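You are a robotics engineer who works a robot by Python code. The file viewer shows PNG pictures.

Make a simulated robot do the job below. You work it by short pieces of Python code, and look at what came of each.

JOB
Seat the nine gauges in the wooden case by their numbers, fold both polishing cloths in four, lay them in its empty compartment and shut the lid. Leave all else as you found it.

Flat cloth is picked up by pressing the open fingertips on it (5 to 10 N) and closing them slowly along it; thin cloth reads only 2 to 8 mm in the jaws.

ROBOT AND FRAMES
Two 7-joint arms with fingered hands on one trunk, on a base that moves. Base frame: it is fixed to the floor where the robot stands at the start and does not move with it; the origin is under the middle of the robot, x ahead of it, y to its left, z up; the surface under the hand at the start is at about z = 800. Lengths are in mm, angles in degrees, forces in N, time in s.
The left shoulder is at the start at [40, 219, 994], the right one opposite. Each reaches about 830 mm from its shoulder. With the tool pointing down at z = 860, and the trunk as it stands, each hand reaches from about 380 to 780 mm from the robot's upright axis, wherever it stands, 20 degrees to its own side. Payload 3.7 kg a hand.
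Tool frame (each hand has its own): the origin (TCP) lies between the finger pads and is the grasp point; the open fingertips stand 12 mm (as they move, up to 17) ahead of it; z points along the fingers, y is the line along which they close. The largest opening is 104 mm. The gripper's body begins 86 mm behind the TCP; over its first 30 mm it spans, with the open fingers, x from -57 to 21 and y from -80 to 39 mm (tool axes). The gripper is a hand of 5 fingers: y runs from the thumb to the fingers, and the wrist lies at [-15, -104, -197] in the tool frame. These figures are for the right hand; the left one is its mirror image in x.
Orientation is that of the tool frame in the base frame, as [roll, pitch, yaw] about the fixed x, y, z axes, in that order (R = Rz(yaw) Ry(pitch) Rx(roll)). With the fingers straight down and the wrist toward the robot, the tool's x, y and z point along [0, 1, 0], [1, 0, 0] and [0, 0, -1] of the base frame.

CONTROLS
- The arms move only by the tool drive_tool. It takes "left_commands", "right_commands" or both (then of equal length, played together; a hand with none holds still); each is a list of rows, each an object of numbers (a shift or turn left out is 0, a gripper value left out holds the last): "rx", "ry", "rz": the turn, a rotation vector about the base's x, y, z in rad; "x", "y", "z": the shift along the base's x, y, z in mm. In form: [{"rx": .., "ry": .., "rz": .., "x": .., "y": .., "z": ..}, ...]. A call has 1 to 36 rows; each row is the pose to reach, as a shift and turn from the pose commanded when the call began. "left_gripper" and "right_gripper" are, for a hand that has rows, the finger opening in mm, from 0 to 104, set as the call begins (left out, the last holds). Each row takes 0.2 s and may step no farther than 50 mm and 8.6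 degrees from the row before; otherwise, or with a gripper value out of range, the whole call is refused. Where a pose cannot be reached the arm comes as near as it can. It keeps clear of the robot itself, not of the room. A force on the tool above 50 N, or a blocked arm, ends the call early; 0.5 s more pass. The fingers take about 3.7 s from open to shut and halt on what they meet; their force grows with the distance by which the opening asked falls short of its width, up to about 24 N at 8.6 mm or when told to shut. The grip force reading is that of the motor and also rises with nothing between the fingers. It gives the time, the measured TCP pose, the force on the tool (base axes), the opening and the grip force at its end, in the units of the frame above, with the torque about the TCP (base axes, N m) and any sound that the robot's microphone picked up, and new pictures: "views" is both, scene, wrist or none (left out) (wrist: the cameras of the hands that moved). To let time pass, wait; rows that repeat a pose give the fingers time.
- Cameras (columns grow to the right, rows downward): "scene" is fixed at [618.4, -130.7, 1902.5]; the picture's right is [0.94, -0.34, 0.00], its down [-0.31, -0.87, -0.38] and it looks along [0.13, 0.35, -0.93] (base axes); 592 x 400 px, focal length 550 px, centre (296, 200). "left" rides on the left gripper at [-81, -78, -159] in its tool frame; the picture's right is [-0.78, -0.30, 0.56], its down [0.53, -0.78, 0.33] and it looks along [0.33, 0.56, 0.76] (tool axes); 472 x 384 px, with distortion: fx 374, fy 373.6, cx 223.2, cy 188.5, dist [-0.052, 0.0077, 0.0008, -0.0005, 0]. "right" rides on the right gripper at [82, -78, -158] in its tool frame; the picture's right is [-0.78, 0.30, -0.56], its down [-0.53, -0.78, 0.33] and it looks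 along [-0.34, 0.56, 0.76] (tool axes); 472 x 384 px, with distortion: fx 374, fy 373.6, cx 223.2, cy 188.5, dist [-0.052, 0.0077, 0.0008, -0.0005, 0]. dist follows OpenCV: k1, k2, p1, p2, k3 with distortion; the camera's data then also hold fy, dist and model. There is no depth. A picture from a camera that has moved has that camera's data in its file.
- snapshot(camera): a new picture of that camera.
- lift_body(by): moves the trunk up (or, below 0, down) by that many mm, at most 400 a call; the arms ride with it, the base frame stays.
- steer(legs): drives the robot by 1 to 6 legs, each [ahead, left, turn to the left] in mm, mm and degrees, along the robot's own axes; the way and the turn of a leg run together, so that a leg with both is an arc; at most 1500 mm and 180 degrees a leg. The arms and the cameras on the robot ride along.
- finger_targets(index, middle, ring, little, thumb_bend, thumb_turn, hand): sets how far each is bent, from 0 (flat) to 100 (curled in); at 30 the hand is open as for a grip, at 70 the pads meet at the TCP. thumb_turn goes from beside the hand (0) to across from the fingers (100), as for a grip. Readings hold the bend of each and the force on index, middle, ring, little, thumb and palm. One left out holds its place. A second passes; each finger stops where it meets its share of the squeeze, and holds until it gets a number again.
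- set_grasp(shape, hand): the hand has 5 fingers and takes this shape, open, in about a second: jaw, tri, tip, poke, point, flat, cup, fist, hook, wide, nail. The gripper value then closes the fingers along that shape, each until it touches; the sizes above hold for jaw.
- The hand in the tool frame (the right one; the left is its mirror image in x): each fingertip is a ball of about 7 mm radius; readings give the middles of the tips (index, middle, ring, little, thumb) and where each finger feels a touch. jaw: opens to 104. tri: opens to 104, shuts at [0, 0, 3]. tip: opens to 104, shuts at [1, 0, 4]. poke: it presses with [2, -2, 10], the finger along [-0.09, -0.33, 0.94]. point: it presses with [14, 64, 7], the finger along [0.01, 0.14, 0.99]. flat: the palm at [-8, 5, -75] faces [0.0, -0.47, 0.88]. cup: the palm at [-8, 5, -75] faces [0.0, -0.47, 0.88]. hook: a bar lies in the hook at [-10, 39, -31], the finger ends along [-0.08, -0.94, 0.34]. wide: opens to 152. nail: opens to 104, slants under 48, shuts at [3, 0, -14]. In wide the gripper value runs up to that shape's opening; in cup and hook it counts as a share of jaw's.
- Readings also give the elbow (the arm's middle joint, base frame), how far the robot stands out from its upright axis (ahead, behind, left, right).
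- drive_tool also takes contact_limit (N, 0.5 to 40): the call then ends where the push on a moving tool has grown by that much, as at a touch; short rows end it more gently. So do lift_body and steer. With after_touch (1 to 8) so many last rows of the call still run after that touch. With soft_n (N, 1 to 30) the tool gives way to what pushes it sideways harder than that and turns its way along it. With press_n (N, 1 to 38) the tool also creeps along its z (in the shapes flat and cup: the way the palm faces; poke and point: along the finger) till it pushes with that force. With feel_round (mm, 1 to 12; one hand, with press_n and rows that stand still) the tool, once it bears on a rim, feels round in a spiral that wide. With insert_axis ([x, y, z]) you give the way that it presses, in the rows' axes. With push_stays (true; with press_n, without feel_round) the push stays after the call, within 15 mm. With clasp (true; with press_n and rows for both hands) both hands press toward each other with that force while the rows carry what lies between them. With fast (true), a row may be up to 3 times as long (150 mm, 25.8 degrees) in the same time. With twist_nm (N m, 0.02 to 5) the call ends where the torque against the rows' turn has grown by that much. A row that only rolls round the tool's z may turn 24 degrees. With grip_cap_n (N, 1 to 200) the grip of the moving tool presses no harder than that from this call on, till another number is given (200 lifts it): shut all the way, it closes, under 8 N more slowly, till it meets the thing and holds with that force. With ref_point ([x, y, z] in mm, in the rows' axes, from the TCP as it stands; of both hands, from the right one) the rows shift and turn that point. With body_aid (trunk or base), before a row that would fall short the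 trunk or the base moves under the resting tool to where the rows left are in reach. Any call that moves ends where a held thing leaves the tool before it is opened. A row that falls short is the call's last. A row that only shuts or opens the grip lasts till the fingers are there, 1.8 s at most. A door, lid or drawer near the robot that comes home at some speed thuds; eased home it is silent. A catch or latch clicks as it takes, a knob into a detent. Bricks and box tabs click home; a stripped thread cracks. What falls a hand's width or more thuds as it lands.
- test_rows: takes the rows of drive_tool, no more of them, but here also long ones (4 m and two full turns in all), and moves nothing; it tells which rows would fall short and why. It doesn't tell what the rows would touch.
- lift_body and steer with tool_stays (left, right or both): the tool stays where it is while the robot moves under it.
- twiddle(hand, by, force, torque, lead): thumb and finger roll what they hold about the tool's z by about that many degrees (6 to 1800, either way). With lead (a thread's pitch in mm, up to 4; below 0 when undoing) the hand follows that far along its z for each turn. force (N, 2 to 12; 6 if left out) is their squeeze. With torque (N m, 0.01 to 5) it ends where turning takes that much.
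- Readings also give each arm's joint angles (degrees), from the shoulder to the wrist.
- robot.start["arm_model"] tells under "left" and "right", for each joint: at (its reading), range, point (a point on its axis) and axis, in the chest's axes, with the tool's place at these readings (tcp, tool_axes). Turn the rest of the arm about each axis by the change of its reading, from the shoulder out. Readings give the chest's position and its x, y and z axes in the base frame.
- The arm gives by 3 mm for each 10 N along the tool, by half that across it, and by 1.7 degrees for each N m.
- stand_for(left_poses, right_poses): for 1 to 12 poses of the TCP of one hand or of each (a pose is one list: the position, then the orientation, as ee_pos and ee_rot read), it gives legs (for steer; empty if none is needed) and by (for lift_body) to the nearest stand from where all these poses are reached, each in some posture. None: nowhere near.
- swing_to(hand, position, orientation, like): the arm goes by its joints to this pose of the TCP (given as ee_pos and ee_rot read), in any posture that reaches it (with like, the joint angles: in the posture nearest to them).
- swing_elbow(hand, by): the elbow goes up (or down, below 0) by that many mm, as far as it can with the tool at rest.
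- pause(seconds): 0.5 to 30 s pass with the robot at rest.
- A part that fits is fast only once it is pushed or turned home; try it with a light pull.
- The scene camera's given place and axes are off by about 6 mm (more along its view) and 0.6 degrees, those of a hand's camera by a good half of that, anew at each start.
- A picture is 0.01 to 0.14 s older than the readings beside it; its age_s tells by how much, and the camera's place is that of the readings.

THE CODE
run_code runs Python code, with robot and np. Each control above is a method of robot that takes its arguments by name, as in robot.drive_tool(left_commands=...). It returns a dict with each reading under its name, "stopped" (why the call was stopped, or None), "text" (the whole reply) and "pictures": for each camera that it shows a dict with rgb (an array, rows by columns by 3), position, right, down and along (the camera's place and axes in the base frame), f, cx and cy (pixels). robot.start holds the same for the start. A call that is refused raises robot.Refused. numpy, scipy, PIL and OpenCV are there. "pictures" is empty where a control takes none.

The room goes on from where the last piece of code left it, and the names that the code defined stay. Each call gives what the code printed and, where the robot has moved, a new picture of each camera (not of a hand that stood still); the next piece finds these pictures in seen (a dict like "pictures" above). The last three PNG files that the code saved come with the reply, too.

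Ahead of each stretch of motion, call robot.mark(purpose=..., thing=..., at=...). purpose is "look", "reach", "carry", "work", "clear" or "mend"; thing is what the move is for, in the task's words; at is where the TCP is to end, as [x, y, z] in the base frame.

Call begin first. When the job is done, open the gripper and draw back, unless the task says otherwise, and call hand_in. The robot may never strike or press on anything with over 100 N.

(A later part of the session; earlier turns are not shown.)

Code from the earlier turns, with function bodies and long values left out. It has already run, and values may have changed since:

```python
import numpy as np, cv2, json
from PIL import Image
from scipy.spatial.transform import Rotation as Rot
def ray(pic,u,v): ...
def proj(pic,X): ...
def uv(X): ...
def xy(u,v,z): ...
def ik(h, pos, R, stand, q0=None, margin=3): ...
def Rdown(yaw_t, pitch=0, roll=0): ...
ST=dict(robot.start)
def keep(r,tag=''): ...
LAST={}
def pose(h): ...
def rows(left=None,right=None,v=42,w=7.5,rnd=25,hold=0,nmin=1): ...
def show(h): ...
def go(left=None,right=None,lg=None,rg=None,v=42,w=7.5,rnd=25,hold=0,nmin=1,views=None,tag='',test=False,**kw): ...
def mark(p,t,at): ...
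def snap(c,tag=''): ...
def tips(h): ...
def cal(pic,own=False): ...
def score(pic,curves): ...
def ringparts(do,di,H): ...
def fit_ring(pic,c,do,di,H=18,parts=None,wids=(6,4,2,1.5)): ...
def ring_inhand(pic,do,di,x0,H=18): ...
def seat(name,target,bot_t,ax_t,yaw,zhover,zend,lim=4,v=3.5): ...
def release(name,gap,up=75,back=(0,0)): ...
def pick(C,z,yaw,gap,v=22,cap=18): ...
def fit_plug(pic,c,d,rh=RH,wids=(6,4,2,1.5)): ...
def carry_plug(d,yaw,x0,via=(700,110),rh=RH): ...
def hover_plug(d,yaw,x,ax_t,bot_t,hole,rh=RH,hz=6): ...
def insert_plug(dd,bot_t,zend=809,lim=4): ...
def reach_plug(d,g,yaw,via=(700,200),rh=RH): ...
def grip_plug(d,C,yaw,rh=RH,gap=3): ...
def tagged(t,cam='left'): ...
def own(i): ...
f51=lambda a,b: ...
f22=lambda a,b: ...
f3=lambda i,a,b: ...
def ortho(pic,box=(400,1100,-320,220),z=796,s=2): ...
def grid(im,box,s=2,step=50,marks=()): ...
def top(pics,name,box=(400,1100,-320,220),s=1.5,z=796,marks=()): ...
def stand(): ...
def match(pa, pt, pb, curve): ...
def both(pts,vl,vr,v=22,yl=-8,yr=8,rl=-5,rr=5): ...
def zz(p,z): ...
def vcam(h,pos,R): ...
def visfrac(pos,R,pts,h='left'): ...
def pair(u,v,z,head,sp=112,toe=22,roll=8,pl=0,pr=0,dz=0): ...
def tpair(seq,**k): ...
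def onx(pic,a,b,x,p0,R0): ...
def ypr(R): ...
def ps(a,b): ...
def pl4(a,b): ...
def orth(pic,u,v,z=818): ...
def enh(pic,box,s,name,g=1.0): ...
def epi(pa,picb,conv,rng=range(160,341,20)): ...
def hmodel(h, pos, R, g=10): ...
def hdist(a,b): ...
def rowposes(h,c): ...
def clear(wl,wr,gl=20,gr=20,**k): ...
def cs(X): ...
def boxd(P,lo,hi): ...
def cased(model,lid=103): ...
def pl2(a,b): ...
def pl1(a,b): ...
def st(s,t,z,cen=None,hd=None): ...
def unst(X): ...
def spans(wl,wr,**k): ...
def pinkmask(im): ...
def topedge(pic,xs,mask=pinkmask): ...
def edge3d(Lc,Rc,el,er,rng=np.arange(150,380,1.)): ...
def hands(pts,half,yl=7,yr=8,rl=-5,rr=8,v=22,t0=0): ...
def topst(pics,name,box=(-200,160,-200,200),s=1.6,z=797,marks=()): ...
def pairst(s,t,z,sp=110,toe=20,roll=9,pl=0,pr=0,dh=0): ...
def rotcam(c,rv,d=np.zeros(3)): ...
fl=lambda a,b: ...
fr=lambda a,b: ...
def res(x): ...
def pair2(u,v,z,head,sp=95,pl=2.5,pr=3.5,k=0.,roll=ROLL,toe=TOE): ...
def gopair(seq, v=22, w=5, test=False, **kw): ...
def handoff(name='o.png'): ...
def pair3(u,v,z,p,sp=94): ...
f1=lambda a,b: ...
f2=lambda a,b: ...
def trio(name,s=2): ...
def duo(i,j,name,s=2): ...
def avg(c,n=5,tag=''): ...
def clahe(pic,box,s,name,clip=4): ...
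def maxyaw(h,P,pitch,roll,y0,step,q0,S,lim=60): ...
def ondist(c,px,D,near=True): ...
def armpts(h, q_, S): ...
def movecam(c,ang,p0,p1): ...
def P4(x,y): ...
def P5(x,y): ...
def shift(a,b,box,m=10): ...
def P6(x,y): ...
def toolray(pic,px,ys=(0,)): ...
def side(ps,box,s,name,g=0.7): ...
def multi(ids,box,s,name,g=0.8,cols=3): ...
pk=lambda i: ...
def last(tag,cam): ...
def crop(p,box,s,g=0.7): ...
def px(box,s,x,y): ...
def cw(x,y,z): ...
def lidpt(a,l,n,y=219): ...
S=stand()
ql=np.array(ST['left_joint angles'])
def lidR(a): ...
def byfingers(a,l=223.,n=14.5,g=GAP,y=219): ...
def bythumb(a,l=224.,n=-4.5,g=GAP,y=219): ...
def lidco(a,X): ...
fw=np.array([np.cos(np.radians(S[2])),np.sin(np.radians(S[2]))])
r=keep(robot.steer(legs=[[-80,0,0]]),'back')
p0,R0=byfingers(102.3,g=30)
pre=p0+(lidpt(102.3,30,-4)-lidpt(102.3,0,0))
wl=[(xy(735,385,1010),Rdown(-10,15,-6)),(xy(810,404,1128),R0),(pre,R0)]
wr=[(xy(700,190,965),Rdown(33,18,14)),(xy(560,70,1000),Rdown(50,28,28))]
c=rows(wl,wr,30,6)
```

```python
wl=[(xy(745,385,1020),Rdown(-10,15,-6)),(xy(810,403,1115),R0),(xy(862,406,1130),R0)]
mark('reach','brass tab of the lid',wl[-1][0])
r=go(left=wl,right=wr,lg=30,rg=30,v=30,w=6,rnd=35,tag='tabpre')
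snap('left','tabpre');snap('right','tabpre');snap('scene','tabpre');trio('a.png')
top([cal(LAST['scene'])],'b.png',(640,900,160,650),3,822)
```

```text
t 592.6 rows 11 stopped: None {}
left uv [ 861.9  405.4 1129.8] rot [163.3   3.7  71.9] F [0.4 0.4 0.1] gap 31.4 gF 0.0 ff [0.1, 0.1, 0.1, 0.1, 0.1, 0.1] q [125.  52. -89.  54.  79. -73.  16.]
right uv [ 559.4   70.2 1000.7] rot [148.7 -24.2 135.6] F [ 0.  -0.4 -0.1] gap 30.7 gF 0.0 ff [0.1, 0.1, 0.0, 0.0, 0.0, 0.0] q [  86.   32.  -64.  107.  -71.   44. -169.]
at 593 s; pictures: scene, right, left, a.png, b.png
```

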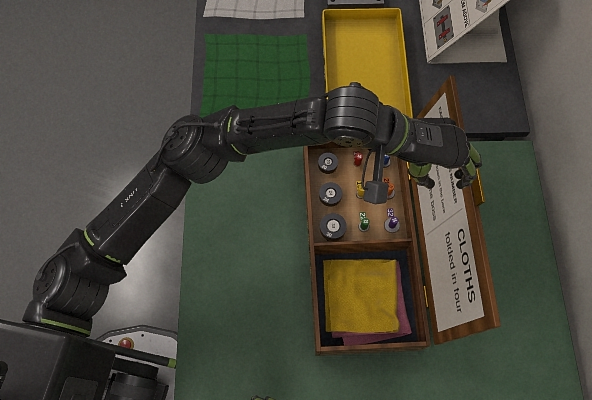

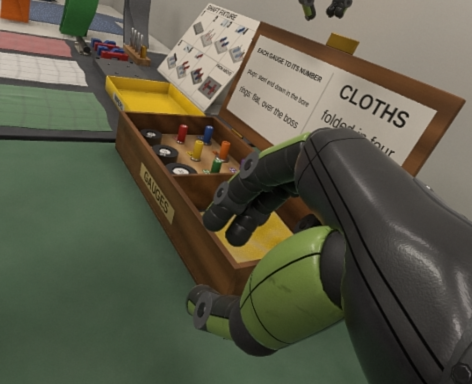

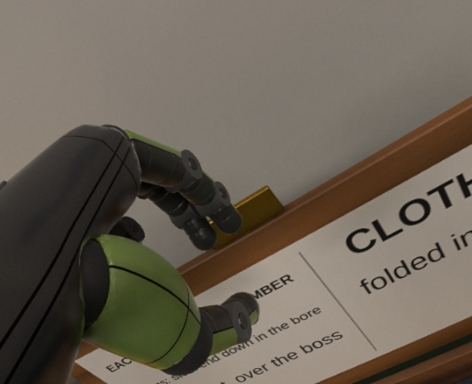

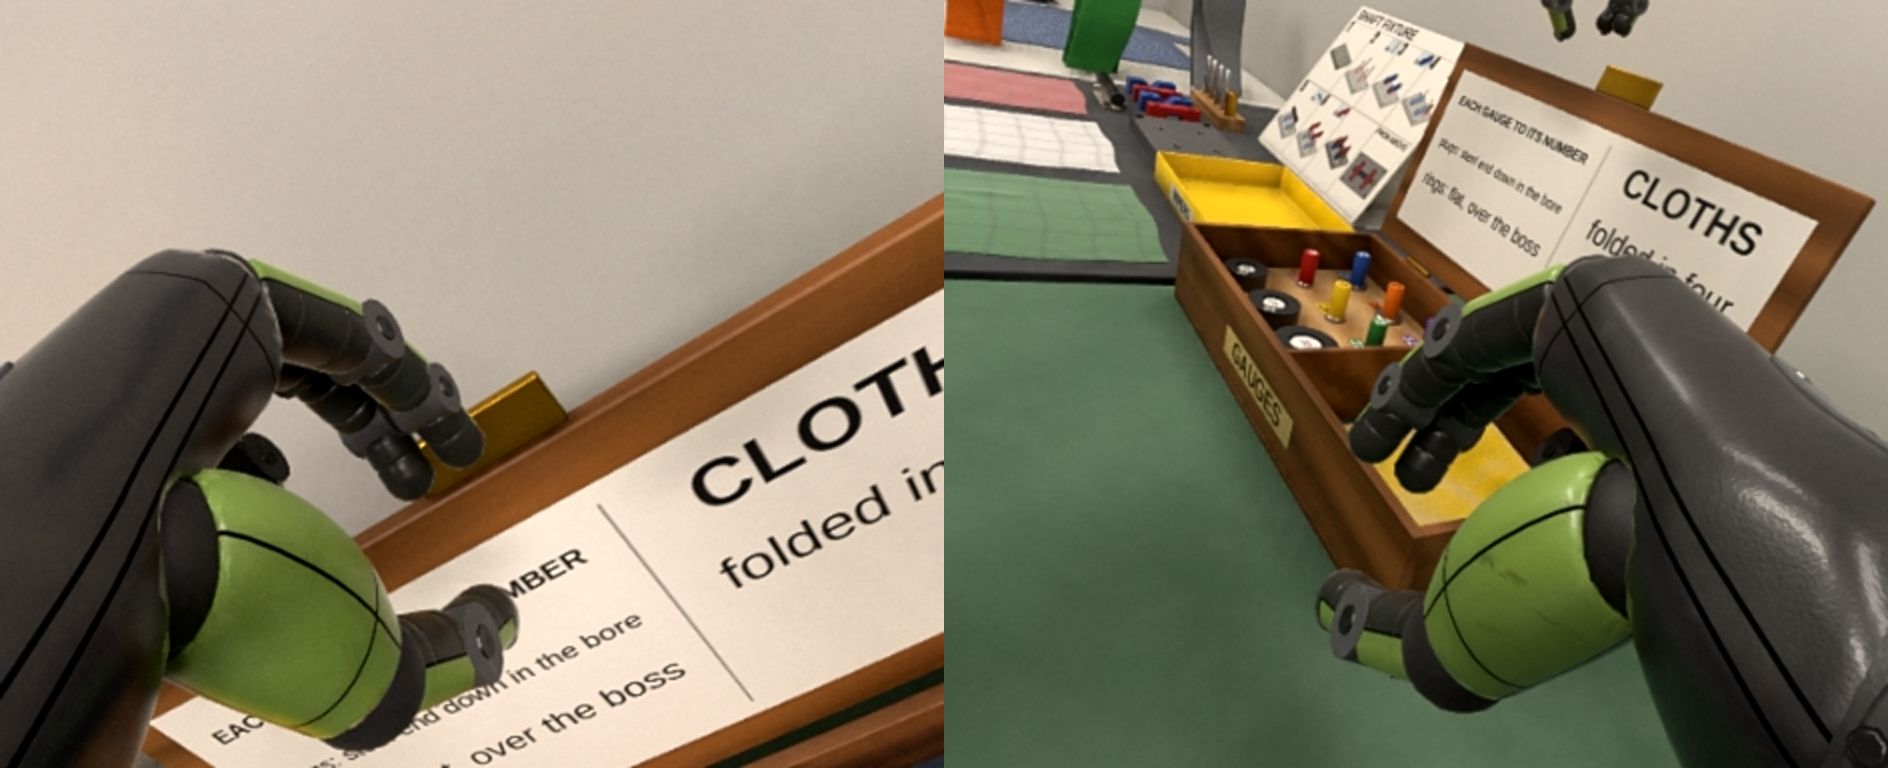

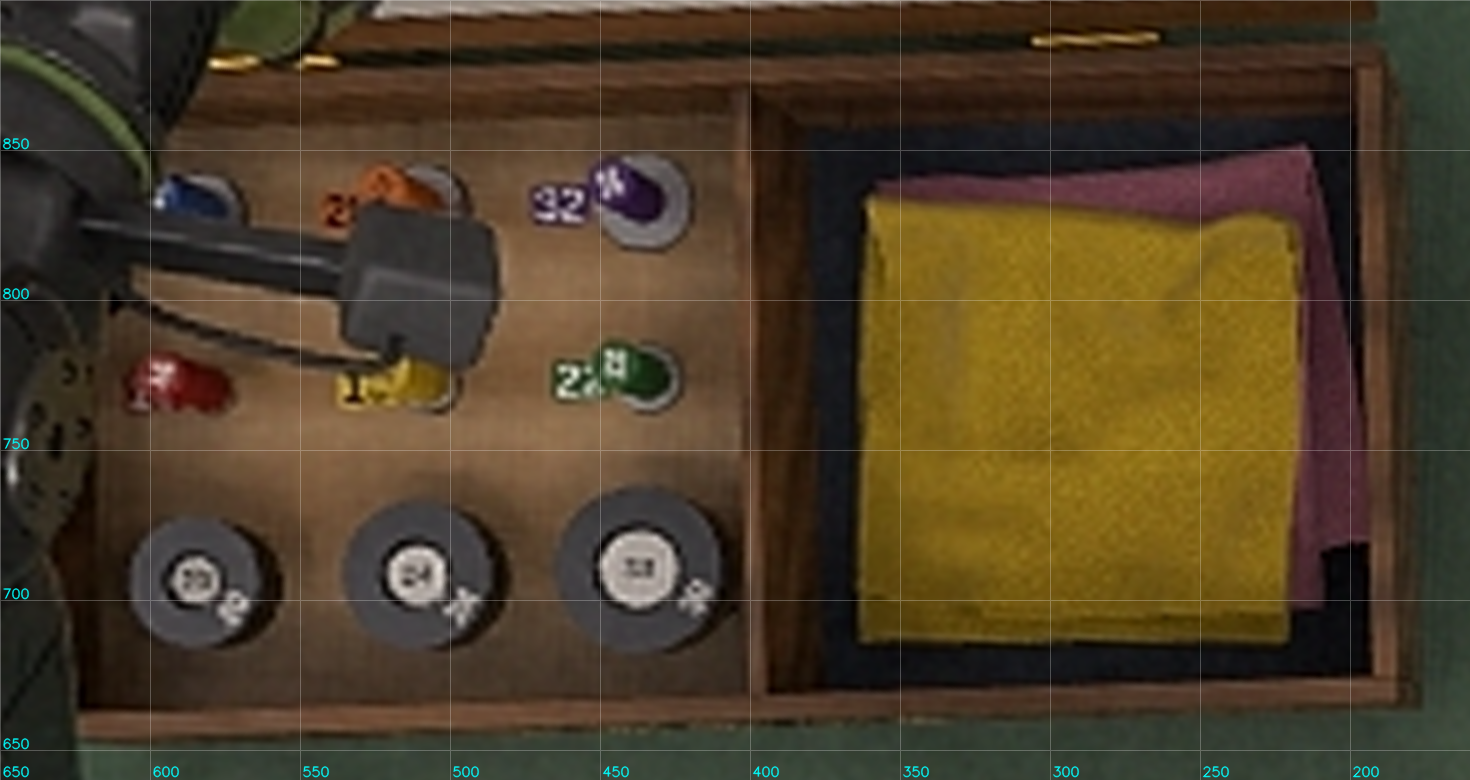

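```python
Lp=LAST['left'];cl=cal(Lp)
def lidmodel(a,T=10):
    seg=[]
    for n in (2.5,7.5):
        q_=[lidpt(a,211,n,190),lidpt(a,232.5,n,190),lidpt(a,232.5,n,248),lidpt(a,211,n,248)];seg+=list(zip(q_[:-1],q_[1:]))
    for n in (0.5,T):seg.append((lidpt(a,211,n,40),lidpt(a,211,n,400)))
    seg.append((lidpt(a,5,0.5,40),lidpt(a,5,0.5,400)))
    seg.append((cw(0,40,875),cw(0,400,875)));seg.append((cw(-208,40,875),cw(-208,400,875)))
    return seg
def overlay(pic,c_,segs,box,s,name,g=0.7):
    im=crop(pic,box,s,g).copy()
    for A,B in segs:
        P=np.linspace(A,B,25);d=P-c_['position'];ok=(d@c_['along'])>0.6*np.linalg.norm(d,axis=1)
        if ok.sum()<2:continue
        p=(proj(c_,P[ok])-np.array(box[:2])+.5)*s
        cv2.polylines(im,[np.round(p).astype(np.int32)],False,(0,255,255),1)
    Image.fromarray(im).save(name)
overlay(Lp,cl,lidmodel(102.3),(150,80,472,384),4,'a.png')
enh(Lp,(190,170,310,260),10,'b.png',0.7)
```

```text
at 593 s; pictures: a.png, b.png
```

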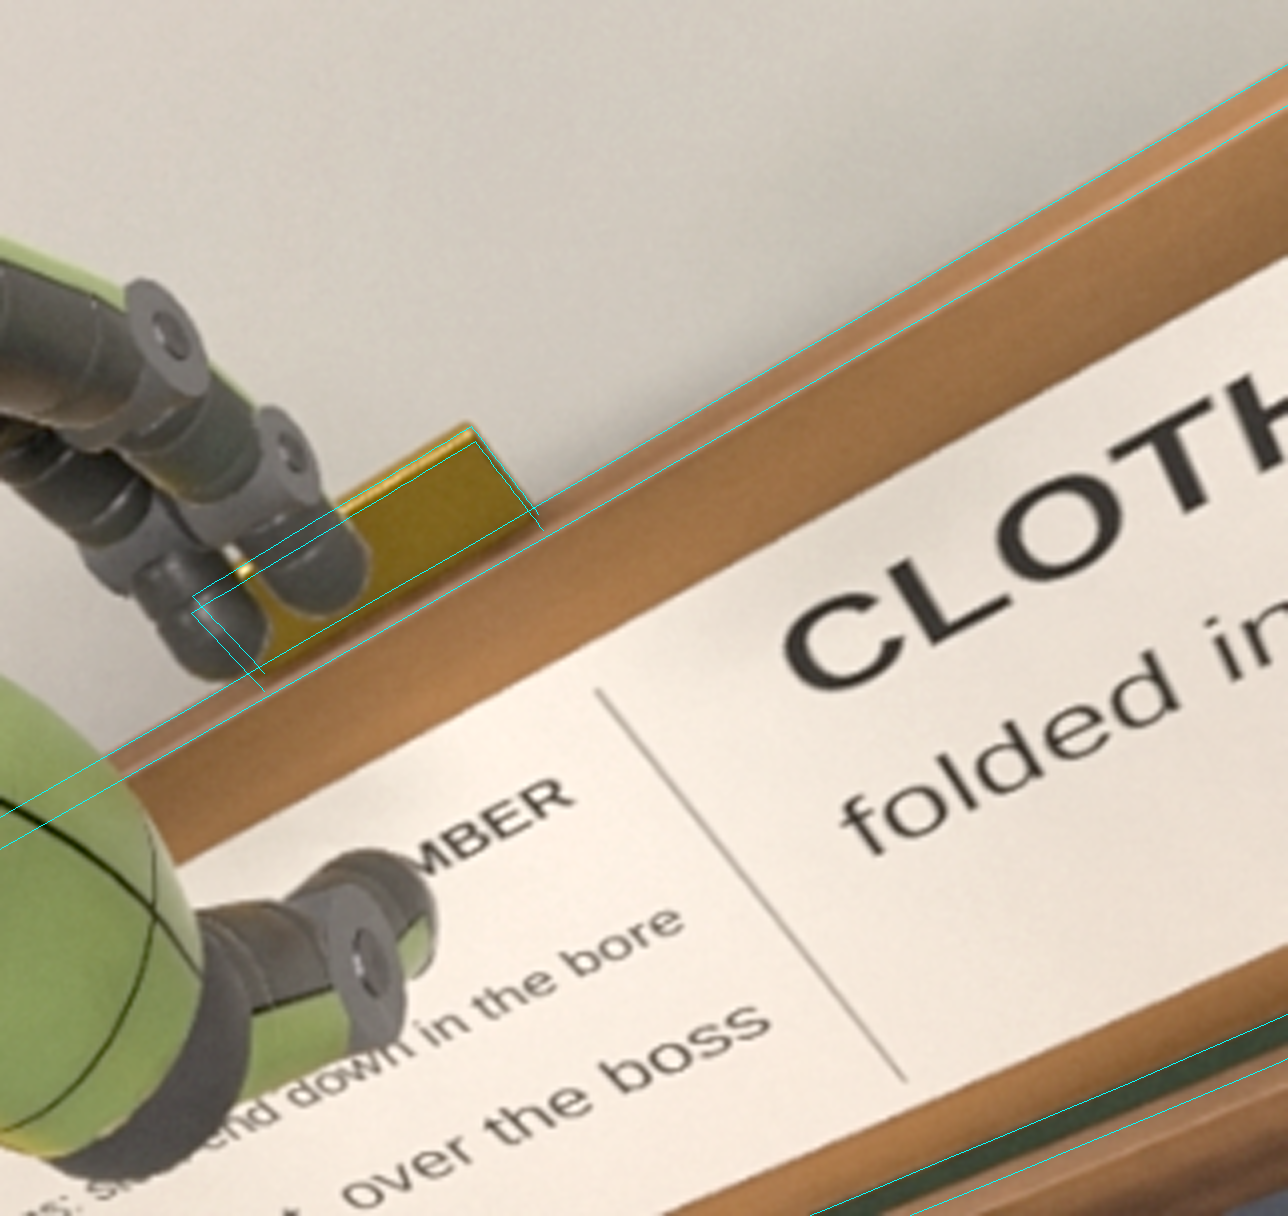

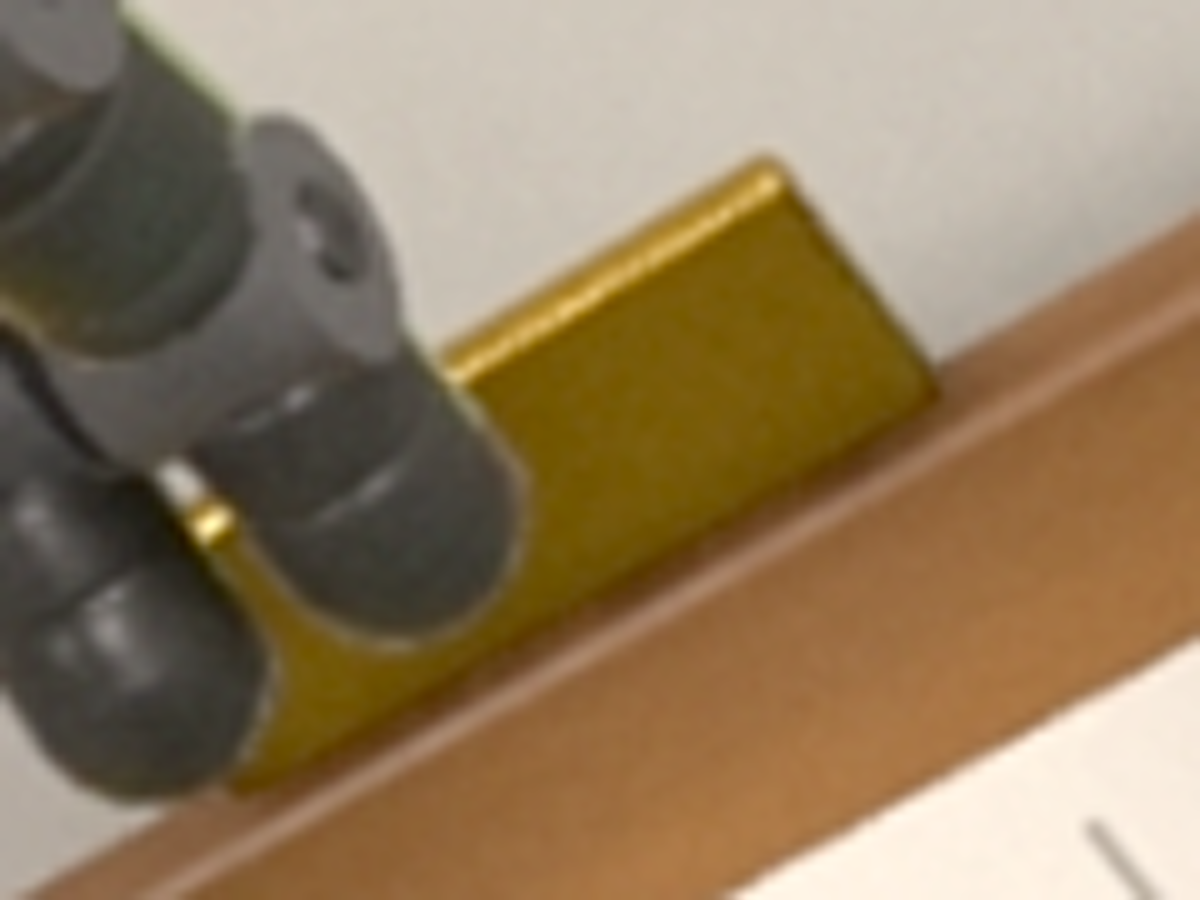

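```python
HX,HZ=5.3,876.3
pe,R0=byfingers(102.3,l=222.5,n=21.5,g=31)
up=lidpt(102.3,30,-2)-lidpt(102.3,0,0)
wl=[(pe+up,R0,14),(pe,R0,8)]
c=rows(wl,None,14,5,10)
print([lidco(102.3,hmodel('left',*a,31)[0][[1,18]])[:,:2].round().tolist() for a in rowposes('left',c)])
mark('reach','brass tab of the lid',pe)
r=go(left=wl,v=14,w=5,rnd=10,tag='tabat',contact_limit=3)
snap('left','tabat');snap('right','tabat');trio('a.png')
overlay(LAST['left'],cal(LAST['left']),lidmodel(102.3),(130,170,330,370),5,'b.png')
print(lidco(102.3,np.array(tips('left'))).round(1))
```

```text
[[[252.0, -34.0], [233.0, -75.0]], [[252.0, -20.0], [232.0, -62.0]], [[252.0, -6.0], [232.0, -48.0]], [[252.0, 7.0], [232.0, -34.0]], [[249.0, 19.0], [229.0, -23.0]], [[241.0, 21.0], [221.0, -21.0]], [[233.0, 21.0], [213.0, -20.0]], [[226.0, 22.0], [206.0, -20.0]], [[222.0, 22.0], [202.0, -20.0]]]
t 596.5 rows 9 stopped: None {}
left uv [ 917.   408.1 1085.9] rot [162.7   3.7  71.9] F [ 0.6  0.5 -0.1] gap 31.4 gF 0.1 ff [0.0, 0.1, 0.1, 0.1, 0.0, 0.1] q [118.  46. -90.  41.  83. -64.  10.]
[[222.8  21.2 210.8]
 [221.5  22.5 229.7]
 [258.6 -32.1 249.1]
 [262.4 -35.3 261.2]
 [201.2 -17.9 220.2]]
at 596 s; pictures: scene, left, a.png, b.png
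```

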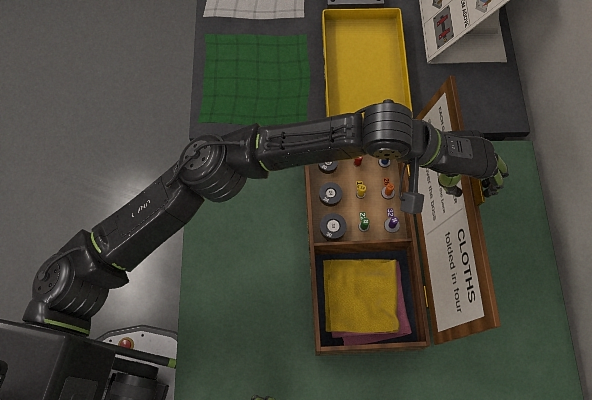

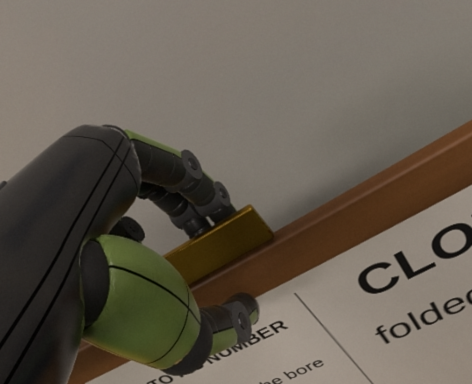

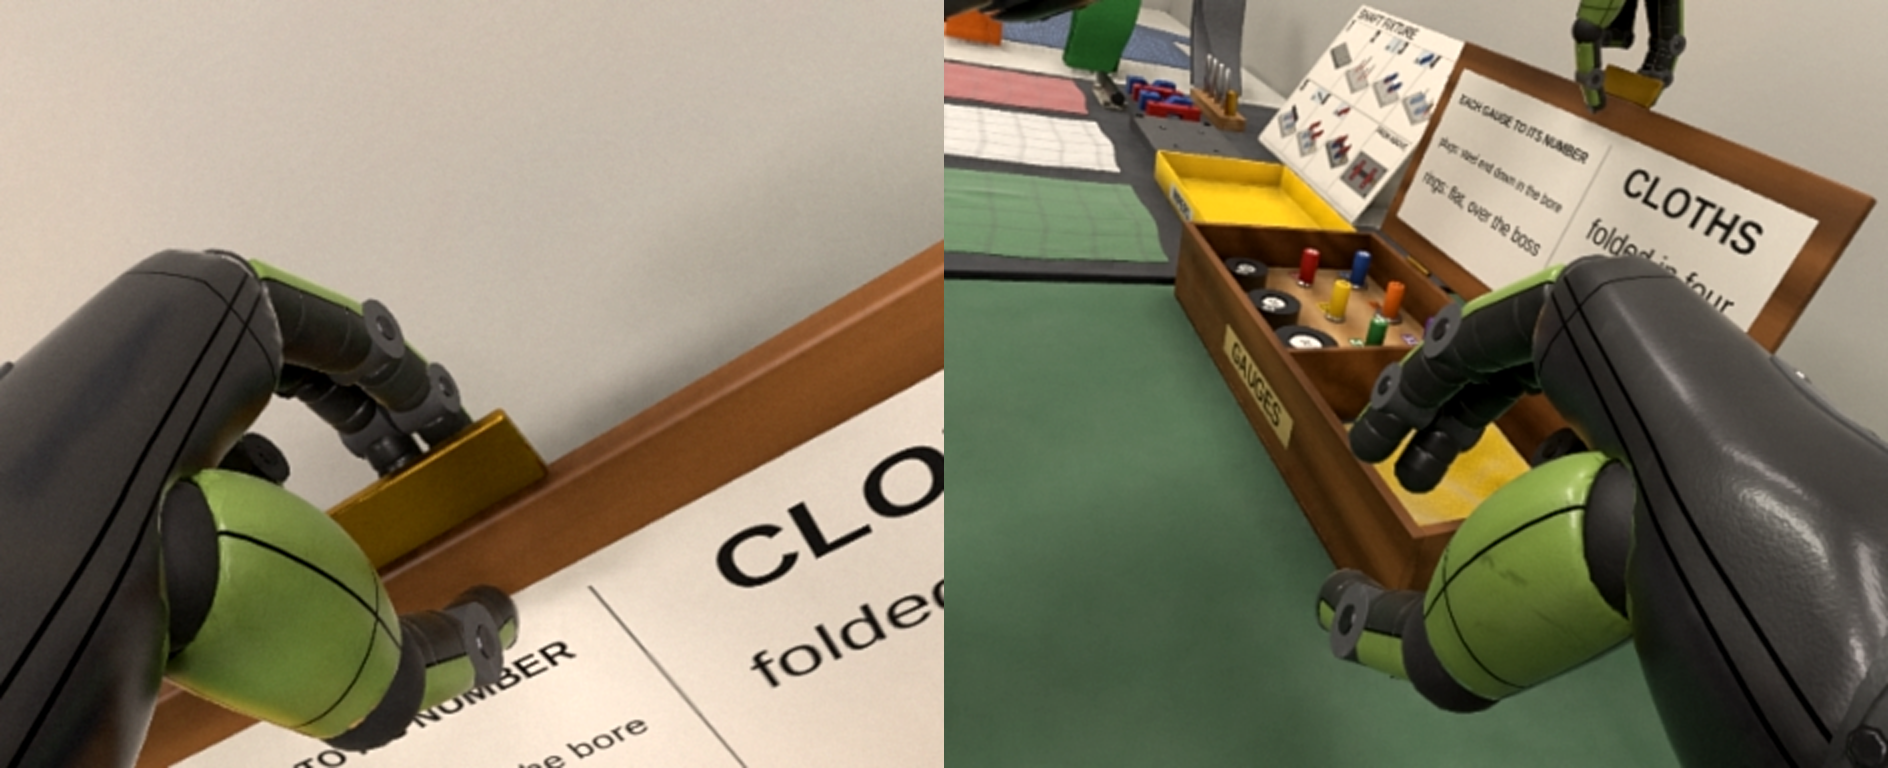

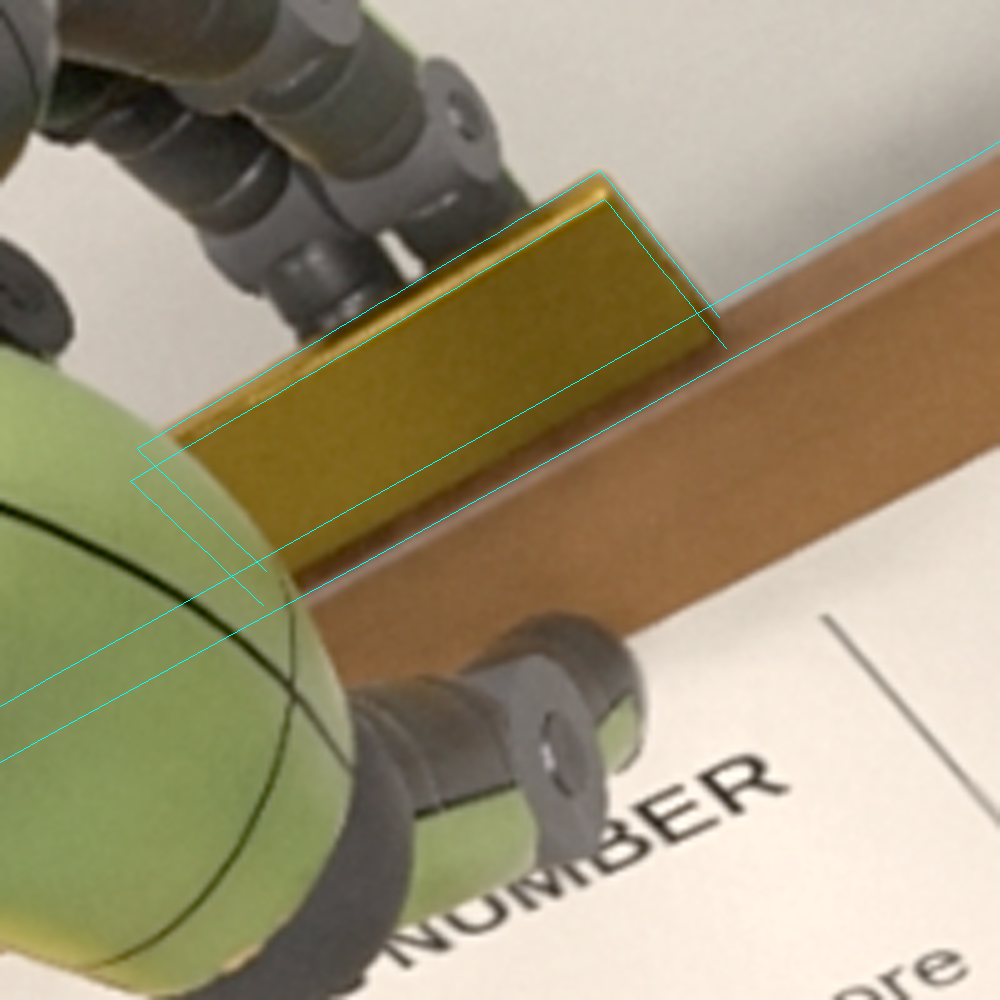

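```python
def arcpose(a,g):
    w=np.clip((88-a)/20,0,1);w=w*w*(3-2*w)
    A,R_=byfingers(a,l=222.5,n=15,g=g);B,_=bythumb(a,l=223,n=-3.5,g=g)
    return (1-w)*A+w*B,R_
def arcrows(As,g):
    p0,R0=pose('left');out=[]
    for a in As:
        p_,R_=arcpose(a,g);out.append(dict(zip(('x','y','z','rx','ry','rz'),map(float,np.r_[p_-p0,Rot.from_matrix(R_@R0.T).as_rotvec()]))))
    return out
for a in (102.3,95,88,80,72,62,45,30,15,5,0):
    p_,R_=arcpose(a,19);M=hmodel('left',p_,R_,19);print(a,uv(p_).round(),lidco(a,M[0][[0,1,3,18,19]])[:,:2].round().tolist())
print(robot.test_rows(left_commands=arcrows(np.linspace(100,-2,30),19))['text'][:150])
As=[103.6,103,102,100.5,98.5,96,93,90,87,83.5,80,76,72,68,65,63,62]
mark('work','lid of the wooden case: shut it',arcpose(62,19)[0])
r=keep(robot.drive_tool(left_commands=arcrows(As,19),left_gripper=19,views='wrist'),'lid62');print(r['stopped'],{k:r[k] for k in r if 'sound' in k});show('left')
snap('right','lid62');snap('left','lid62');trio('a.png')
overlay(LAST['left'],cal(LAST['left']),lidmodel(62),(130,170,330,370),5,'b.png')
```

```text
102.3 [ 916.  408. 1089.] [[224.0, 14.0], [222.0, 15.0], [241.0, 22.0], [208.0, -16.0], [222.0, -35.0]]
95 [ 888.  407. 1095.] [[224.0, 14.0], [222.0, 15.0], [240.0, 24.0], [211.0, -17.0], [227.0, -35.0]]
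88 [ 861.  406. 1097.] [[224.0, 14.0], [221.0, 15.0], [239.0, 25.0], [213.0, -18.0], [231.0, -34.0]]
80 [ 835.  405. 1098.] [[227.0, 20.0], [224.0, 21.0], [241.0, 32.0], [219.0, -13.0], [237.0, -28.0]]
72 [ 811.  404. 1097.] [[229.0, 28.0], [226.0, 29.0], [242.0, 41.0], [223.0, -5.0], [243.0, -19.0]]
62 [ 776.  403. 1083.] [[227.0, 30.0], [222.0, 31.0], [237.0, 45.0], [224.0, -4.0], [245.0, -15.0]]
45 [ 722.  402. 1045.] [[221.0, 30.0], [216.0, 30.0], [228.0, 46.0], [224.0, -3.0], [246.0, -11.0]]
30 [686. 401. 999.] [[216.0, 30.0], [210.0, 28.0], [219.0, 46.0], [224.0, -3.0], [247.0, -8.0]]
15 [663. 400. 946.] [[212.0, 29.0], [205.0, 26.0], [212.0, 45.0], [224.0, -3.0], [247.0, -4.0]]
5 [656. 400. 908.] [[208.0, 27.0], [202.0, 24.0], [206.0, 43.0], [224.0, -3.0], [247.0, -2.0]]
0 [655. 400. 889.] [[206.0, 26.0], [201.0, 22.0], [203.0, 42.0], [224.0, -3.0], [247.0, -0.0]]
every row is in reach
left fingertips at the last pose, as now bent (base frame): [[756.0, 159.0, 900.0], [766.0, 174.0, 897.0], [721.0, 225.0, 899.0]
None {}
left uv [ 775.1  403.3 1084.2] rot [147.3   9.5  66.9] F [ 0.3  0.9 -0.2] gap 19.8 gF 0.1 ff [0.0, 0.1, 0.1, 0.1, 0.9, 0.0] q [119.  82. -85. 100.  72. -59.  36.]
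at 600 s; pictures: scene, left, a.png, b.png
```

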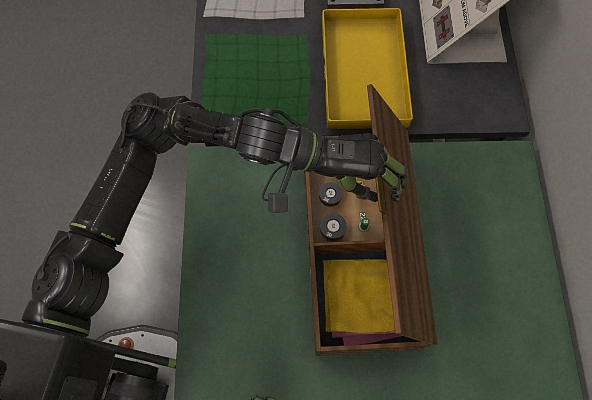

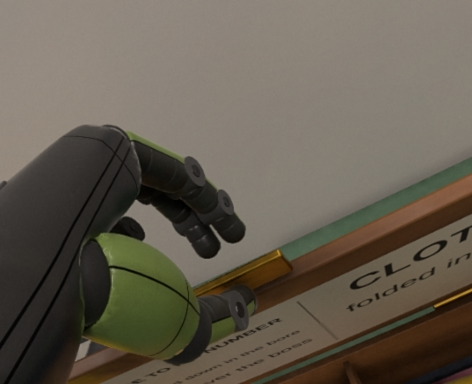

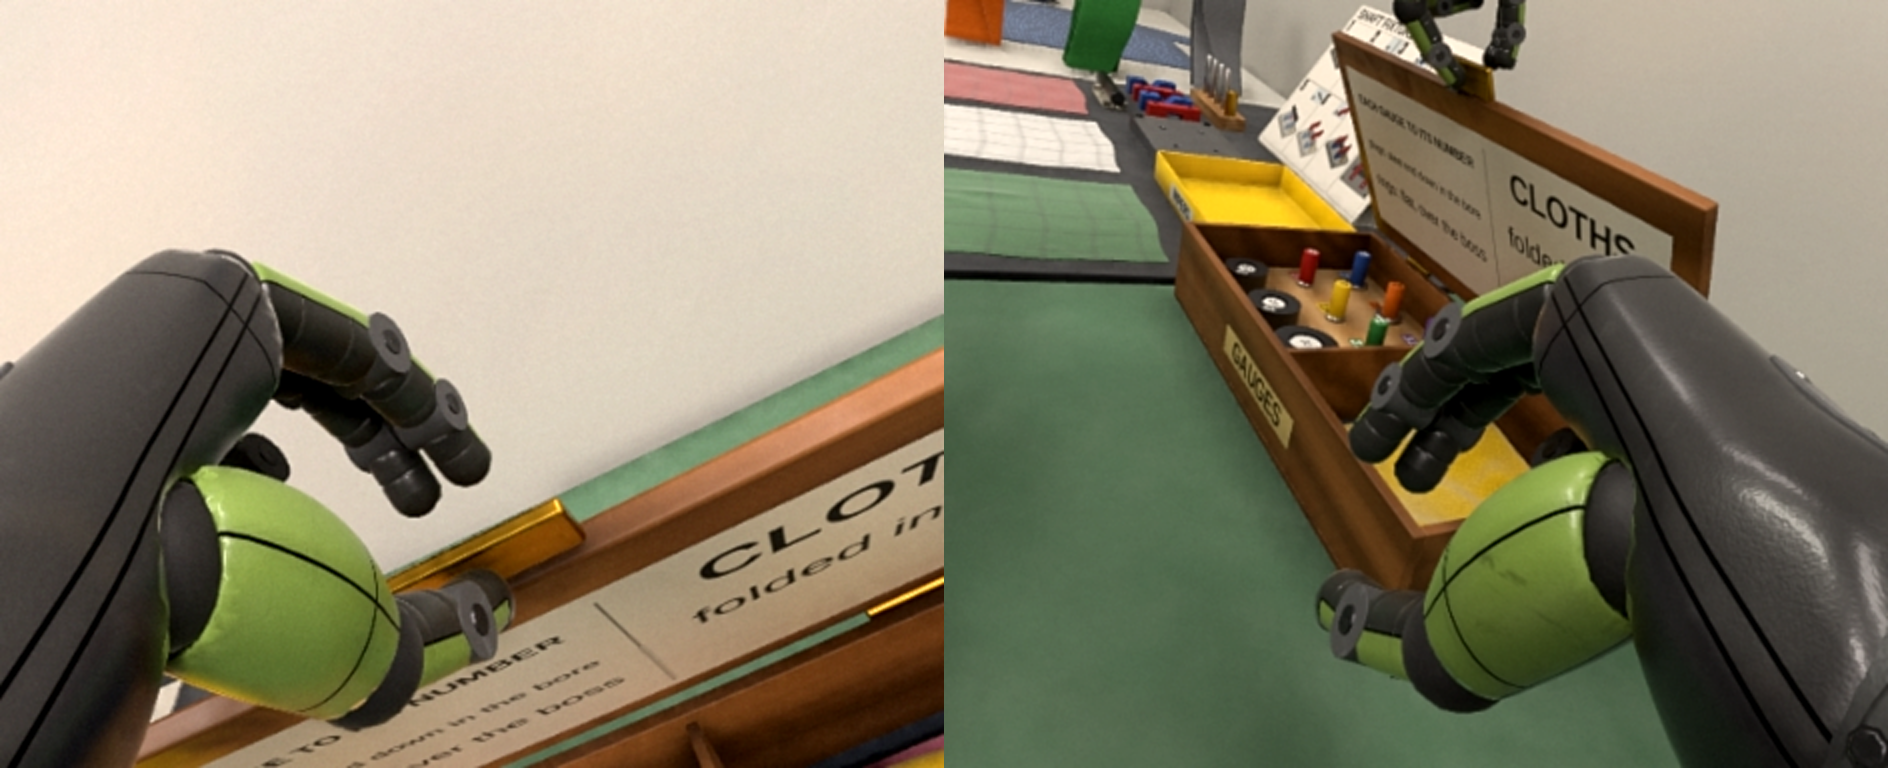

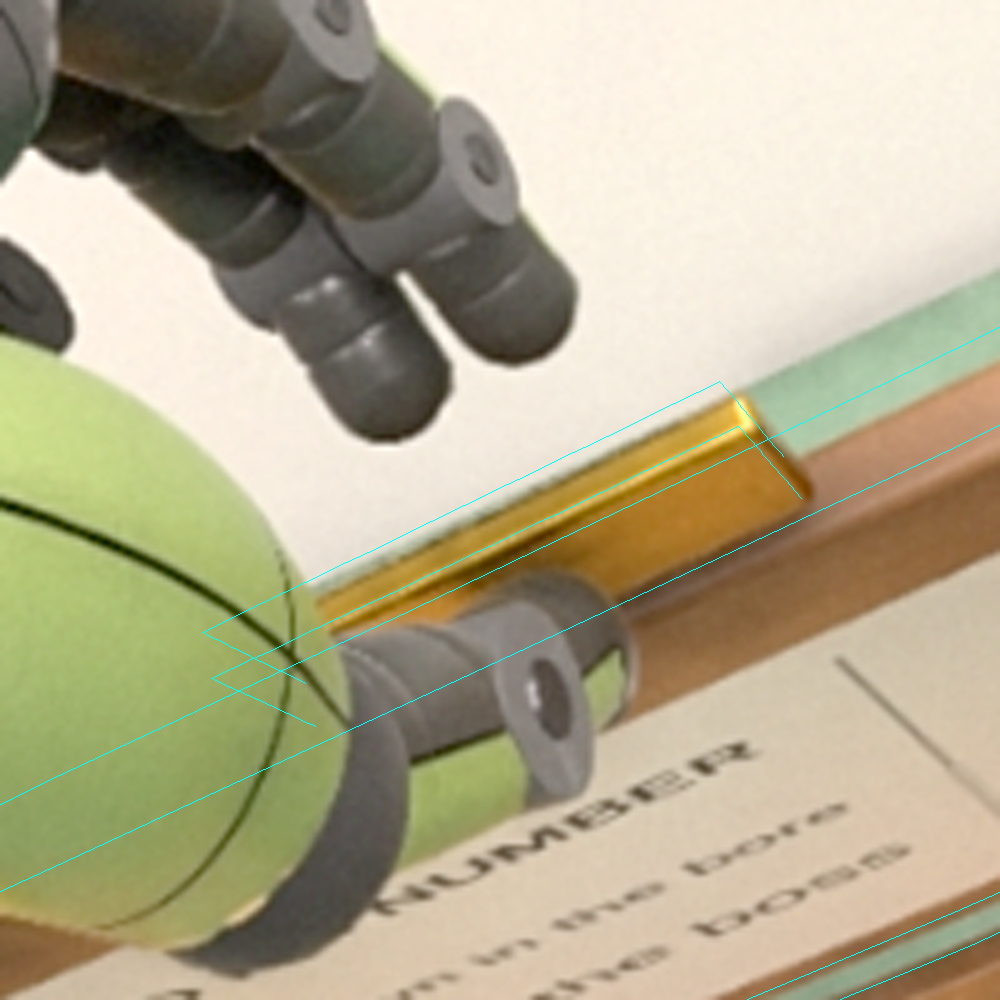

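```python
def tabfit(pic,a,pxs,y=190.):
    c_=cal(pic);out=[]
    for p in pxs:
        o,d=ray(c_,*p);A=lidco(a,np.array([o,o+d*100]));t=(y-A[0,2])/(A[1,2]-A[0,2]);out.append((A[0]+t*(A[1]-A[0])).round(1))
    return out
print('now',tabfit(LAST['left'],62,[px((130,170),5,742,425),px((130,170),5,812,497)]))
print('open',tabfit(last('tabat','left'),102.3,[px((130,170),5,606,192),px((130,170),5,724,330)]))
print(lidco(62,np.array(tips('left'))).round(1))
cl=cal(LAST['left']);print((proj(cl,tips('left')[4])-np.array([130,170])+.5)*5)
cr=cal(LAST['right']);enh(LAST['right'],(215,0,305,65),12,'a.png',0.7)
```

```text
now [array([229.9,   3.6, 190. ]), array([201.9,   5.9, 190. ])]
open [array([231.8,   4.4, 190. ]), array([210.3,   6. , 190. ])]
[[227.8  30.  209.8]
 [224.7  30.2 227.5]
 [278.1   2.8 255.1]
 [281.3   1.6 267.8]
 [224.3  -5.  219.1]]
[[522.2 649.5]]
at 600 s; pictures: a.png
```

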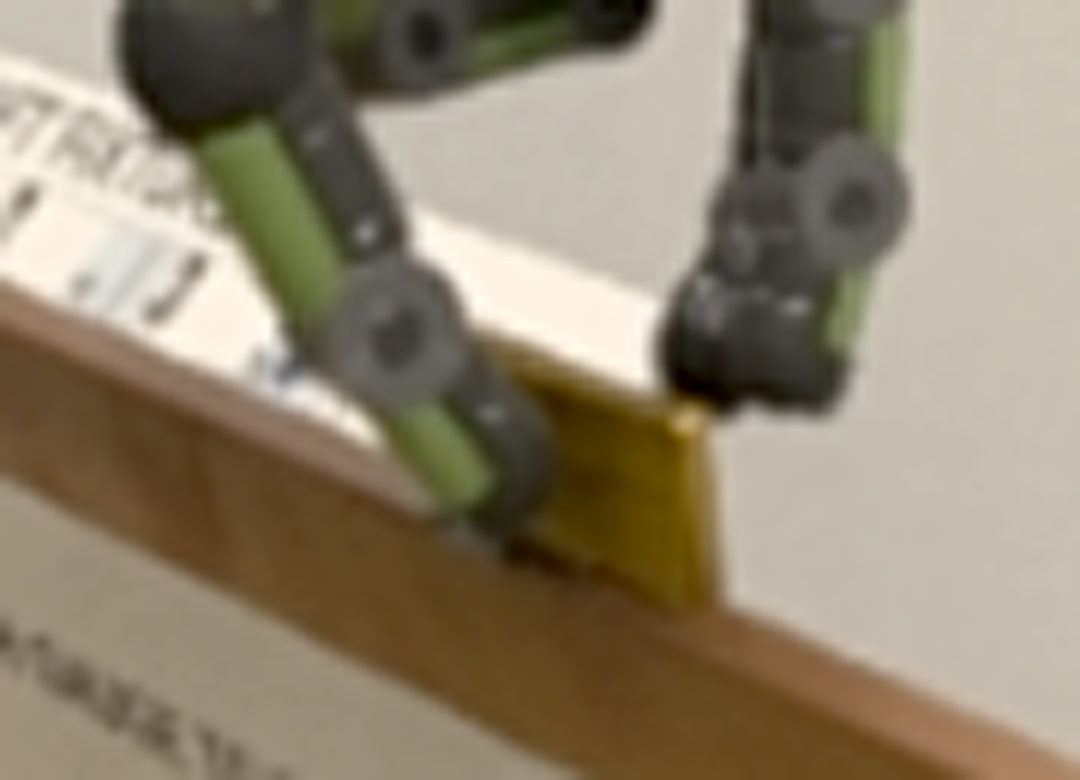

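```python
As=[61,58.5,55,51,46.5,42,37.5,33,29,25.5,22.5,20.5,19.5]
mark('work','lid of the wooden case: shut it',arcpose(19.5,19)[0])
r=keep(robot.drive_tool(left_commands=arcrows(As,19),views='wrist'),'lid20');print(r['stopped'],{k:r[k] for k in r if 'sound' in k});show('left')
snap('right','lid20');snap('left','lid20');trio('a.png')
overlay(LAST['left'],cal(LAST['left']),lidmodel(19.5),(130,170,330,370),5,'b.png')
p=proj(cal(LAST['right']),lidpt(19.5,222,5))[0].astype(int);enh(LAST['right'],(p[0]-45,max(0,p[1]-40),p[0]+45,p[1]+30),12,'c.png',0.7)
print(lidco(19.5,np.array(tips('left'))).round(1))
```

```text
None {}
left uv [668.  400.2 962.7] rot [128.6  12.7  58.3] F [ 0.3  0.7 -1.8] gap 19.5 gF 0.0 ff [0.1, 0.0, 0.0, 0.1, 2.1, 0.0] q [ 120.  118. -108.  132.   44.  -23.   52.]
[[213.6  29.3 209.7]
 [208.4  27.2 226.8]
 [264.4  23.1 261.7]
 [266.1  22.6 274.7]
 [224.   -4.4 218.5]]
at 603 s; pictures: scene, left, a.png, b.png, c.png
```

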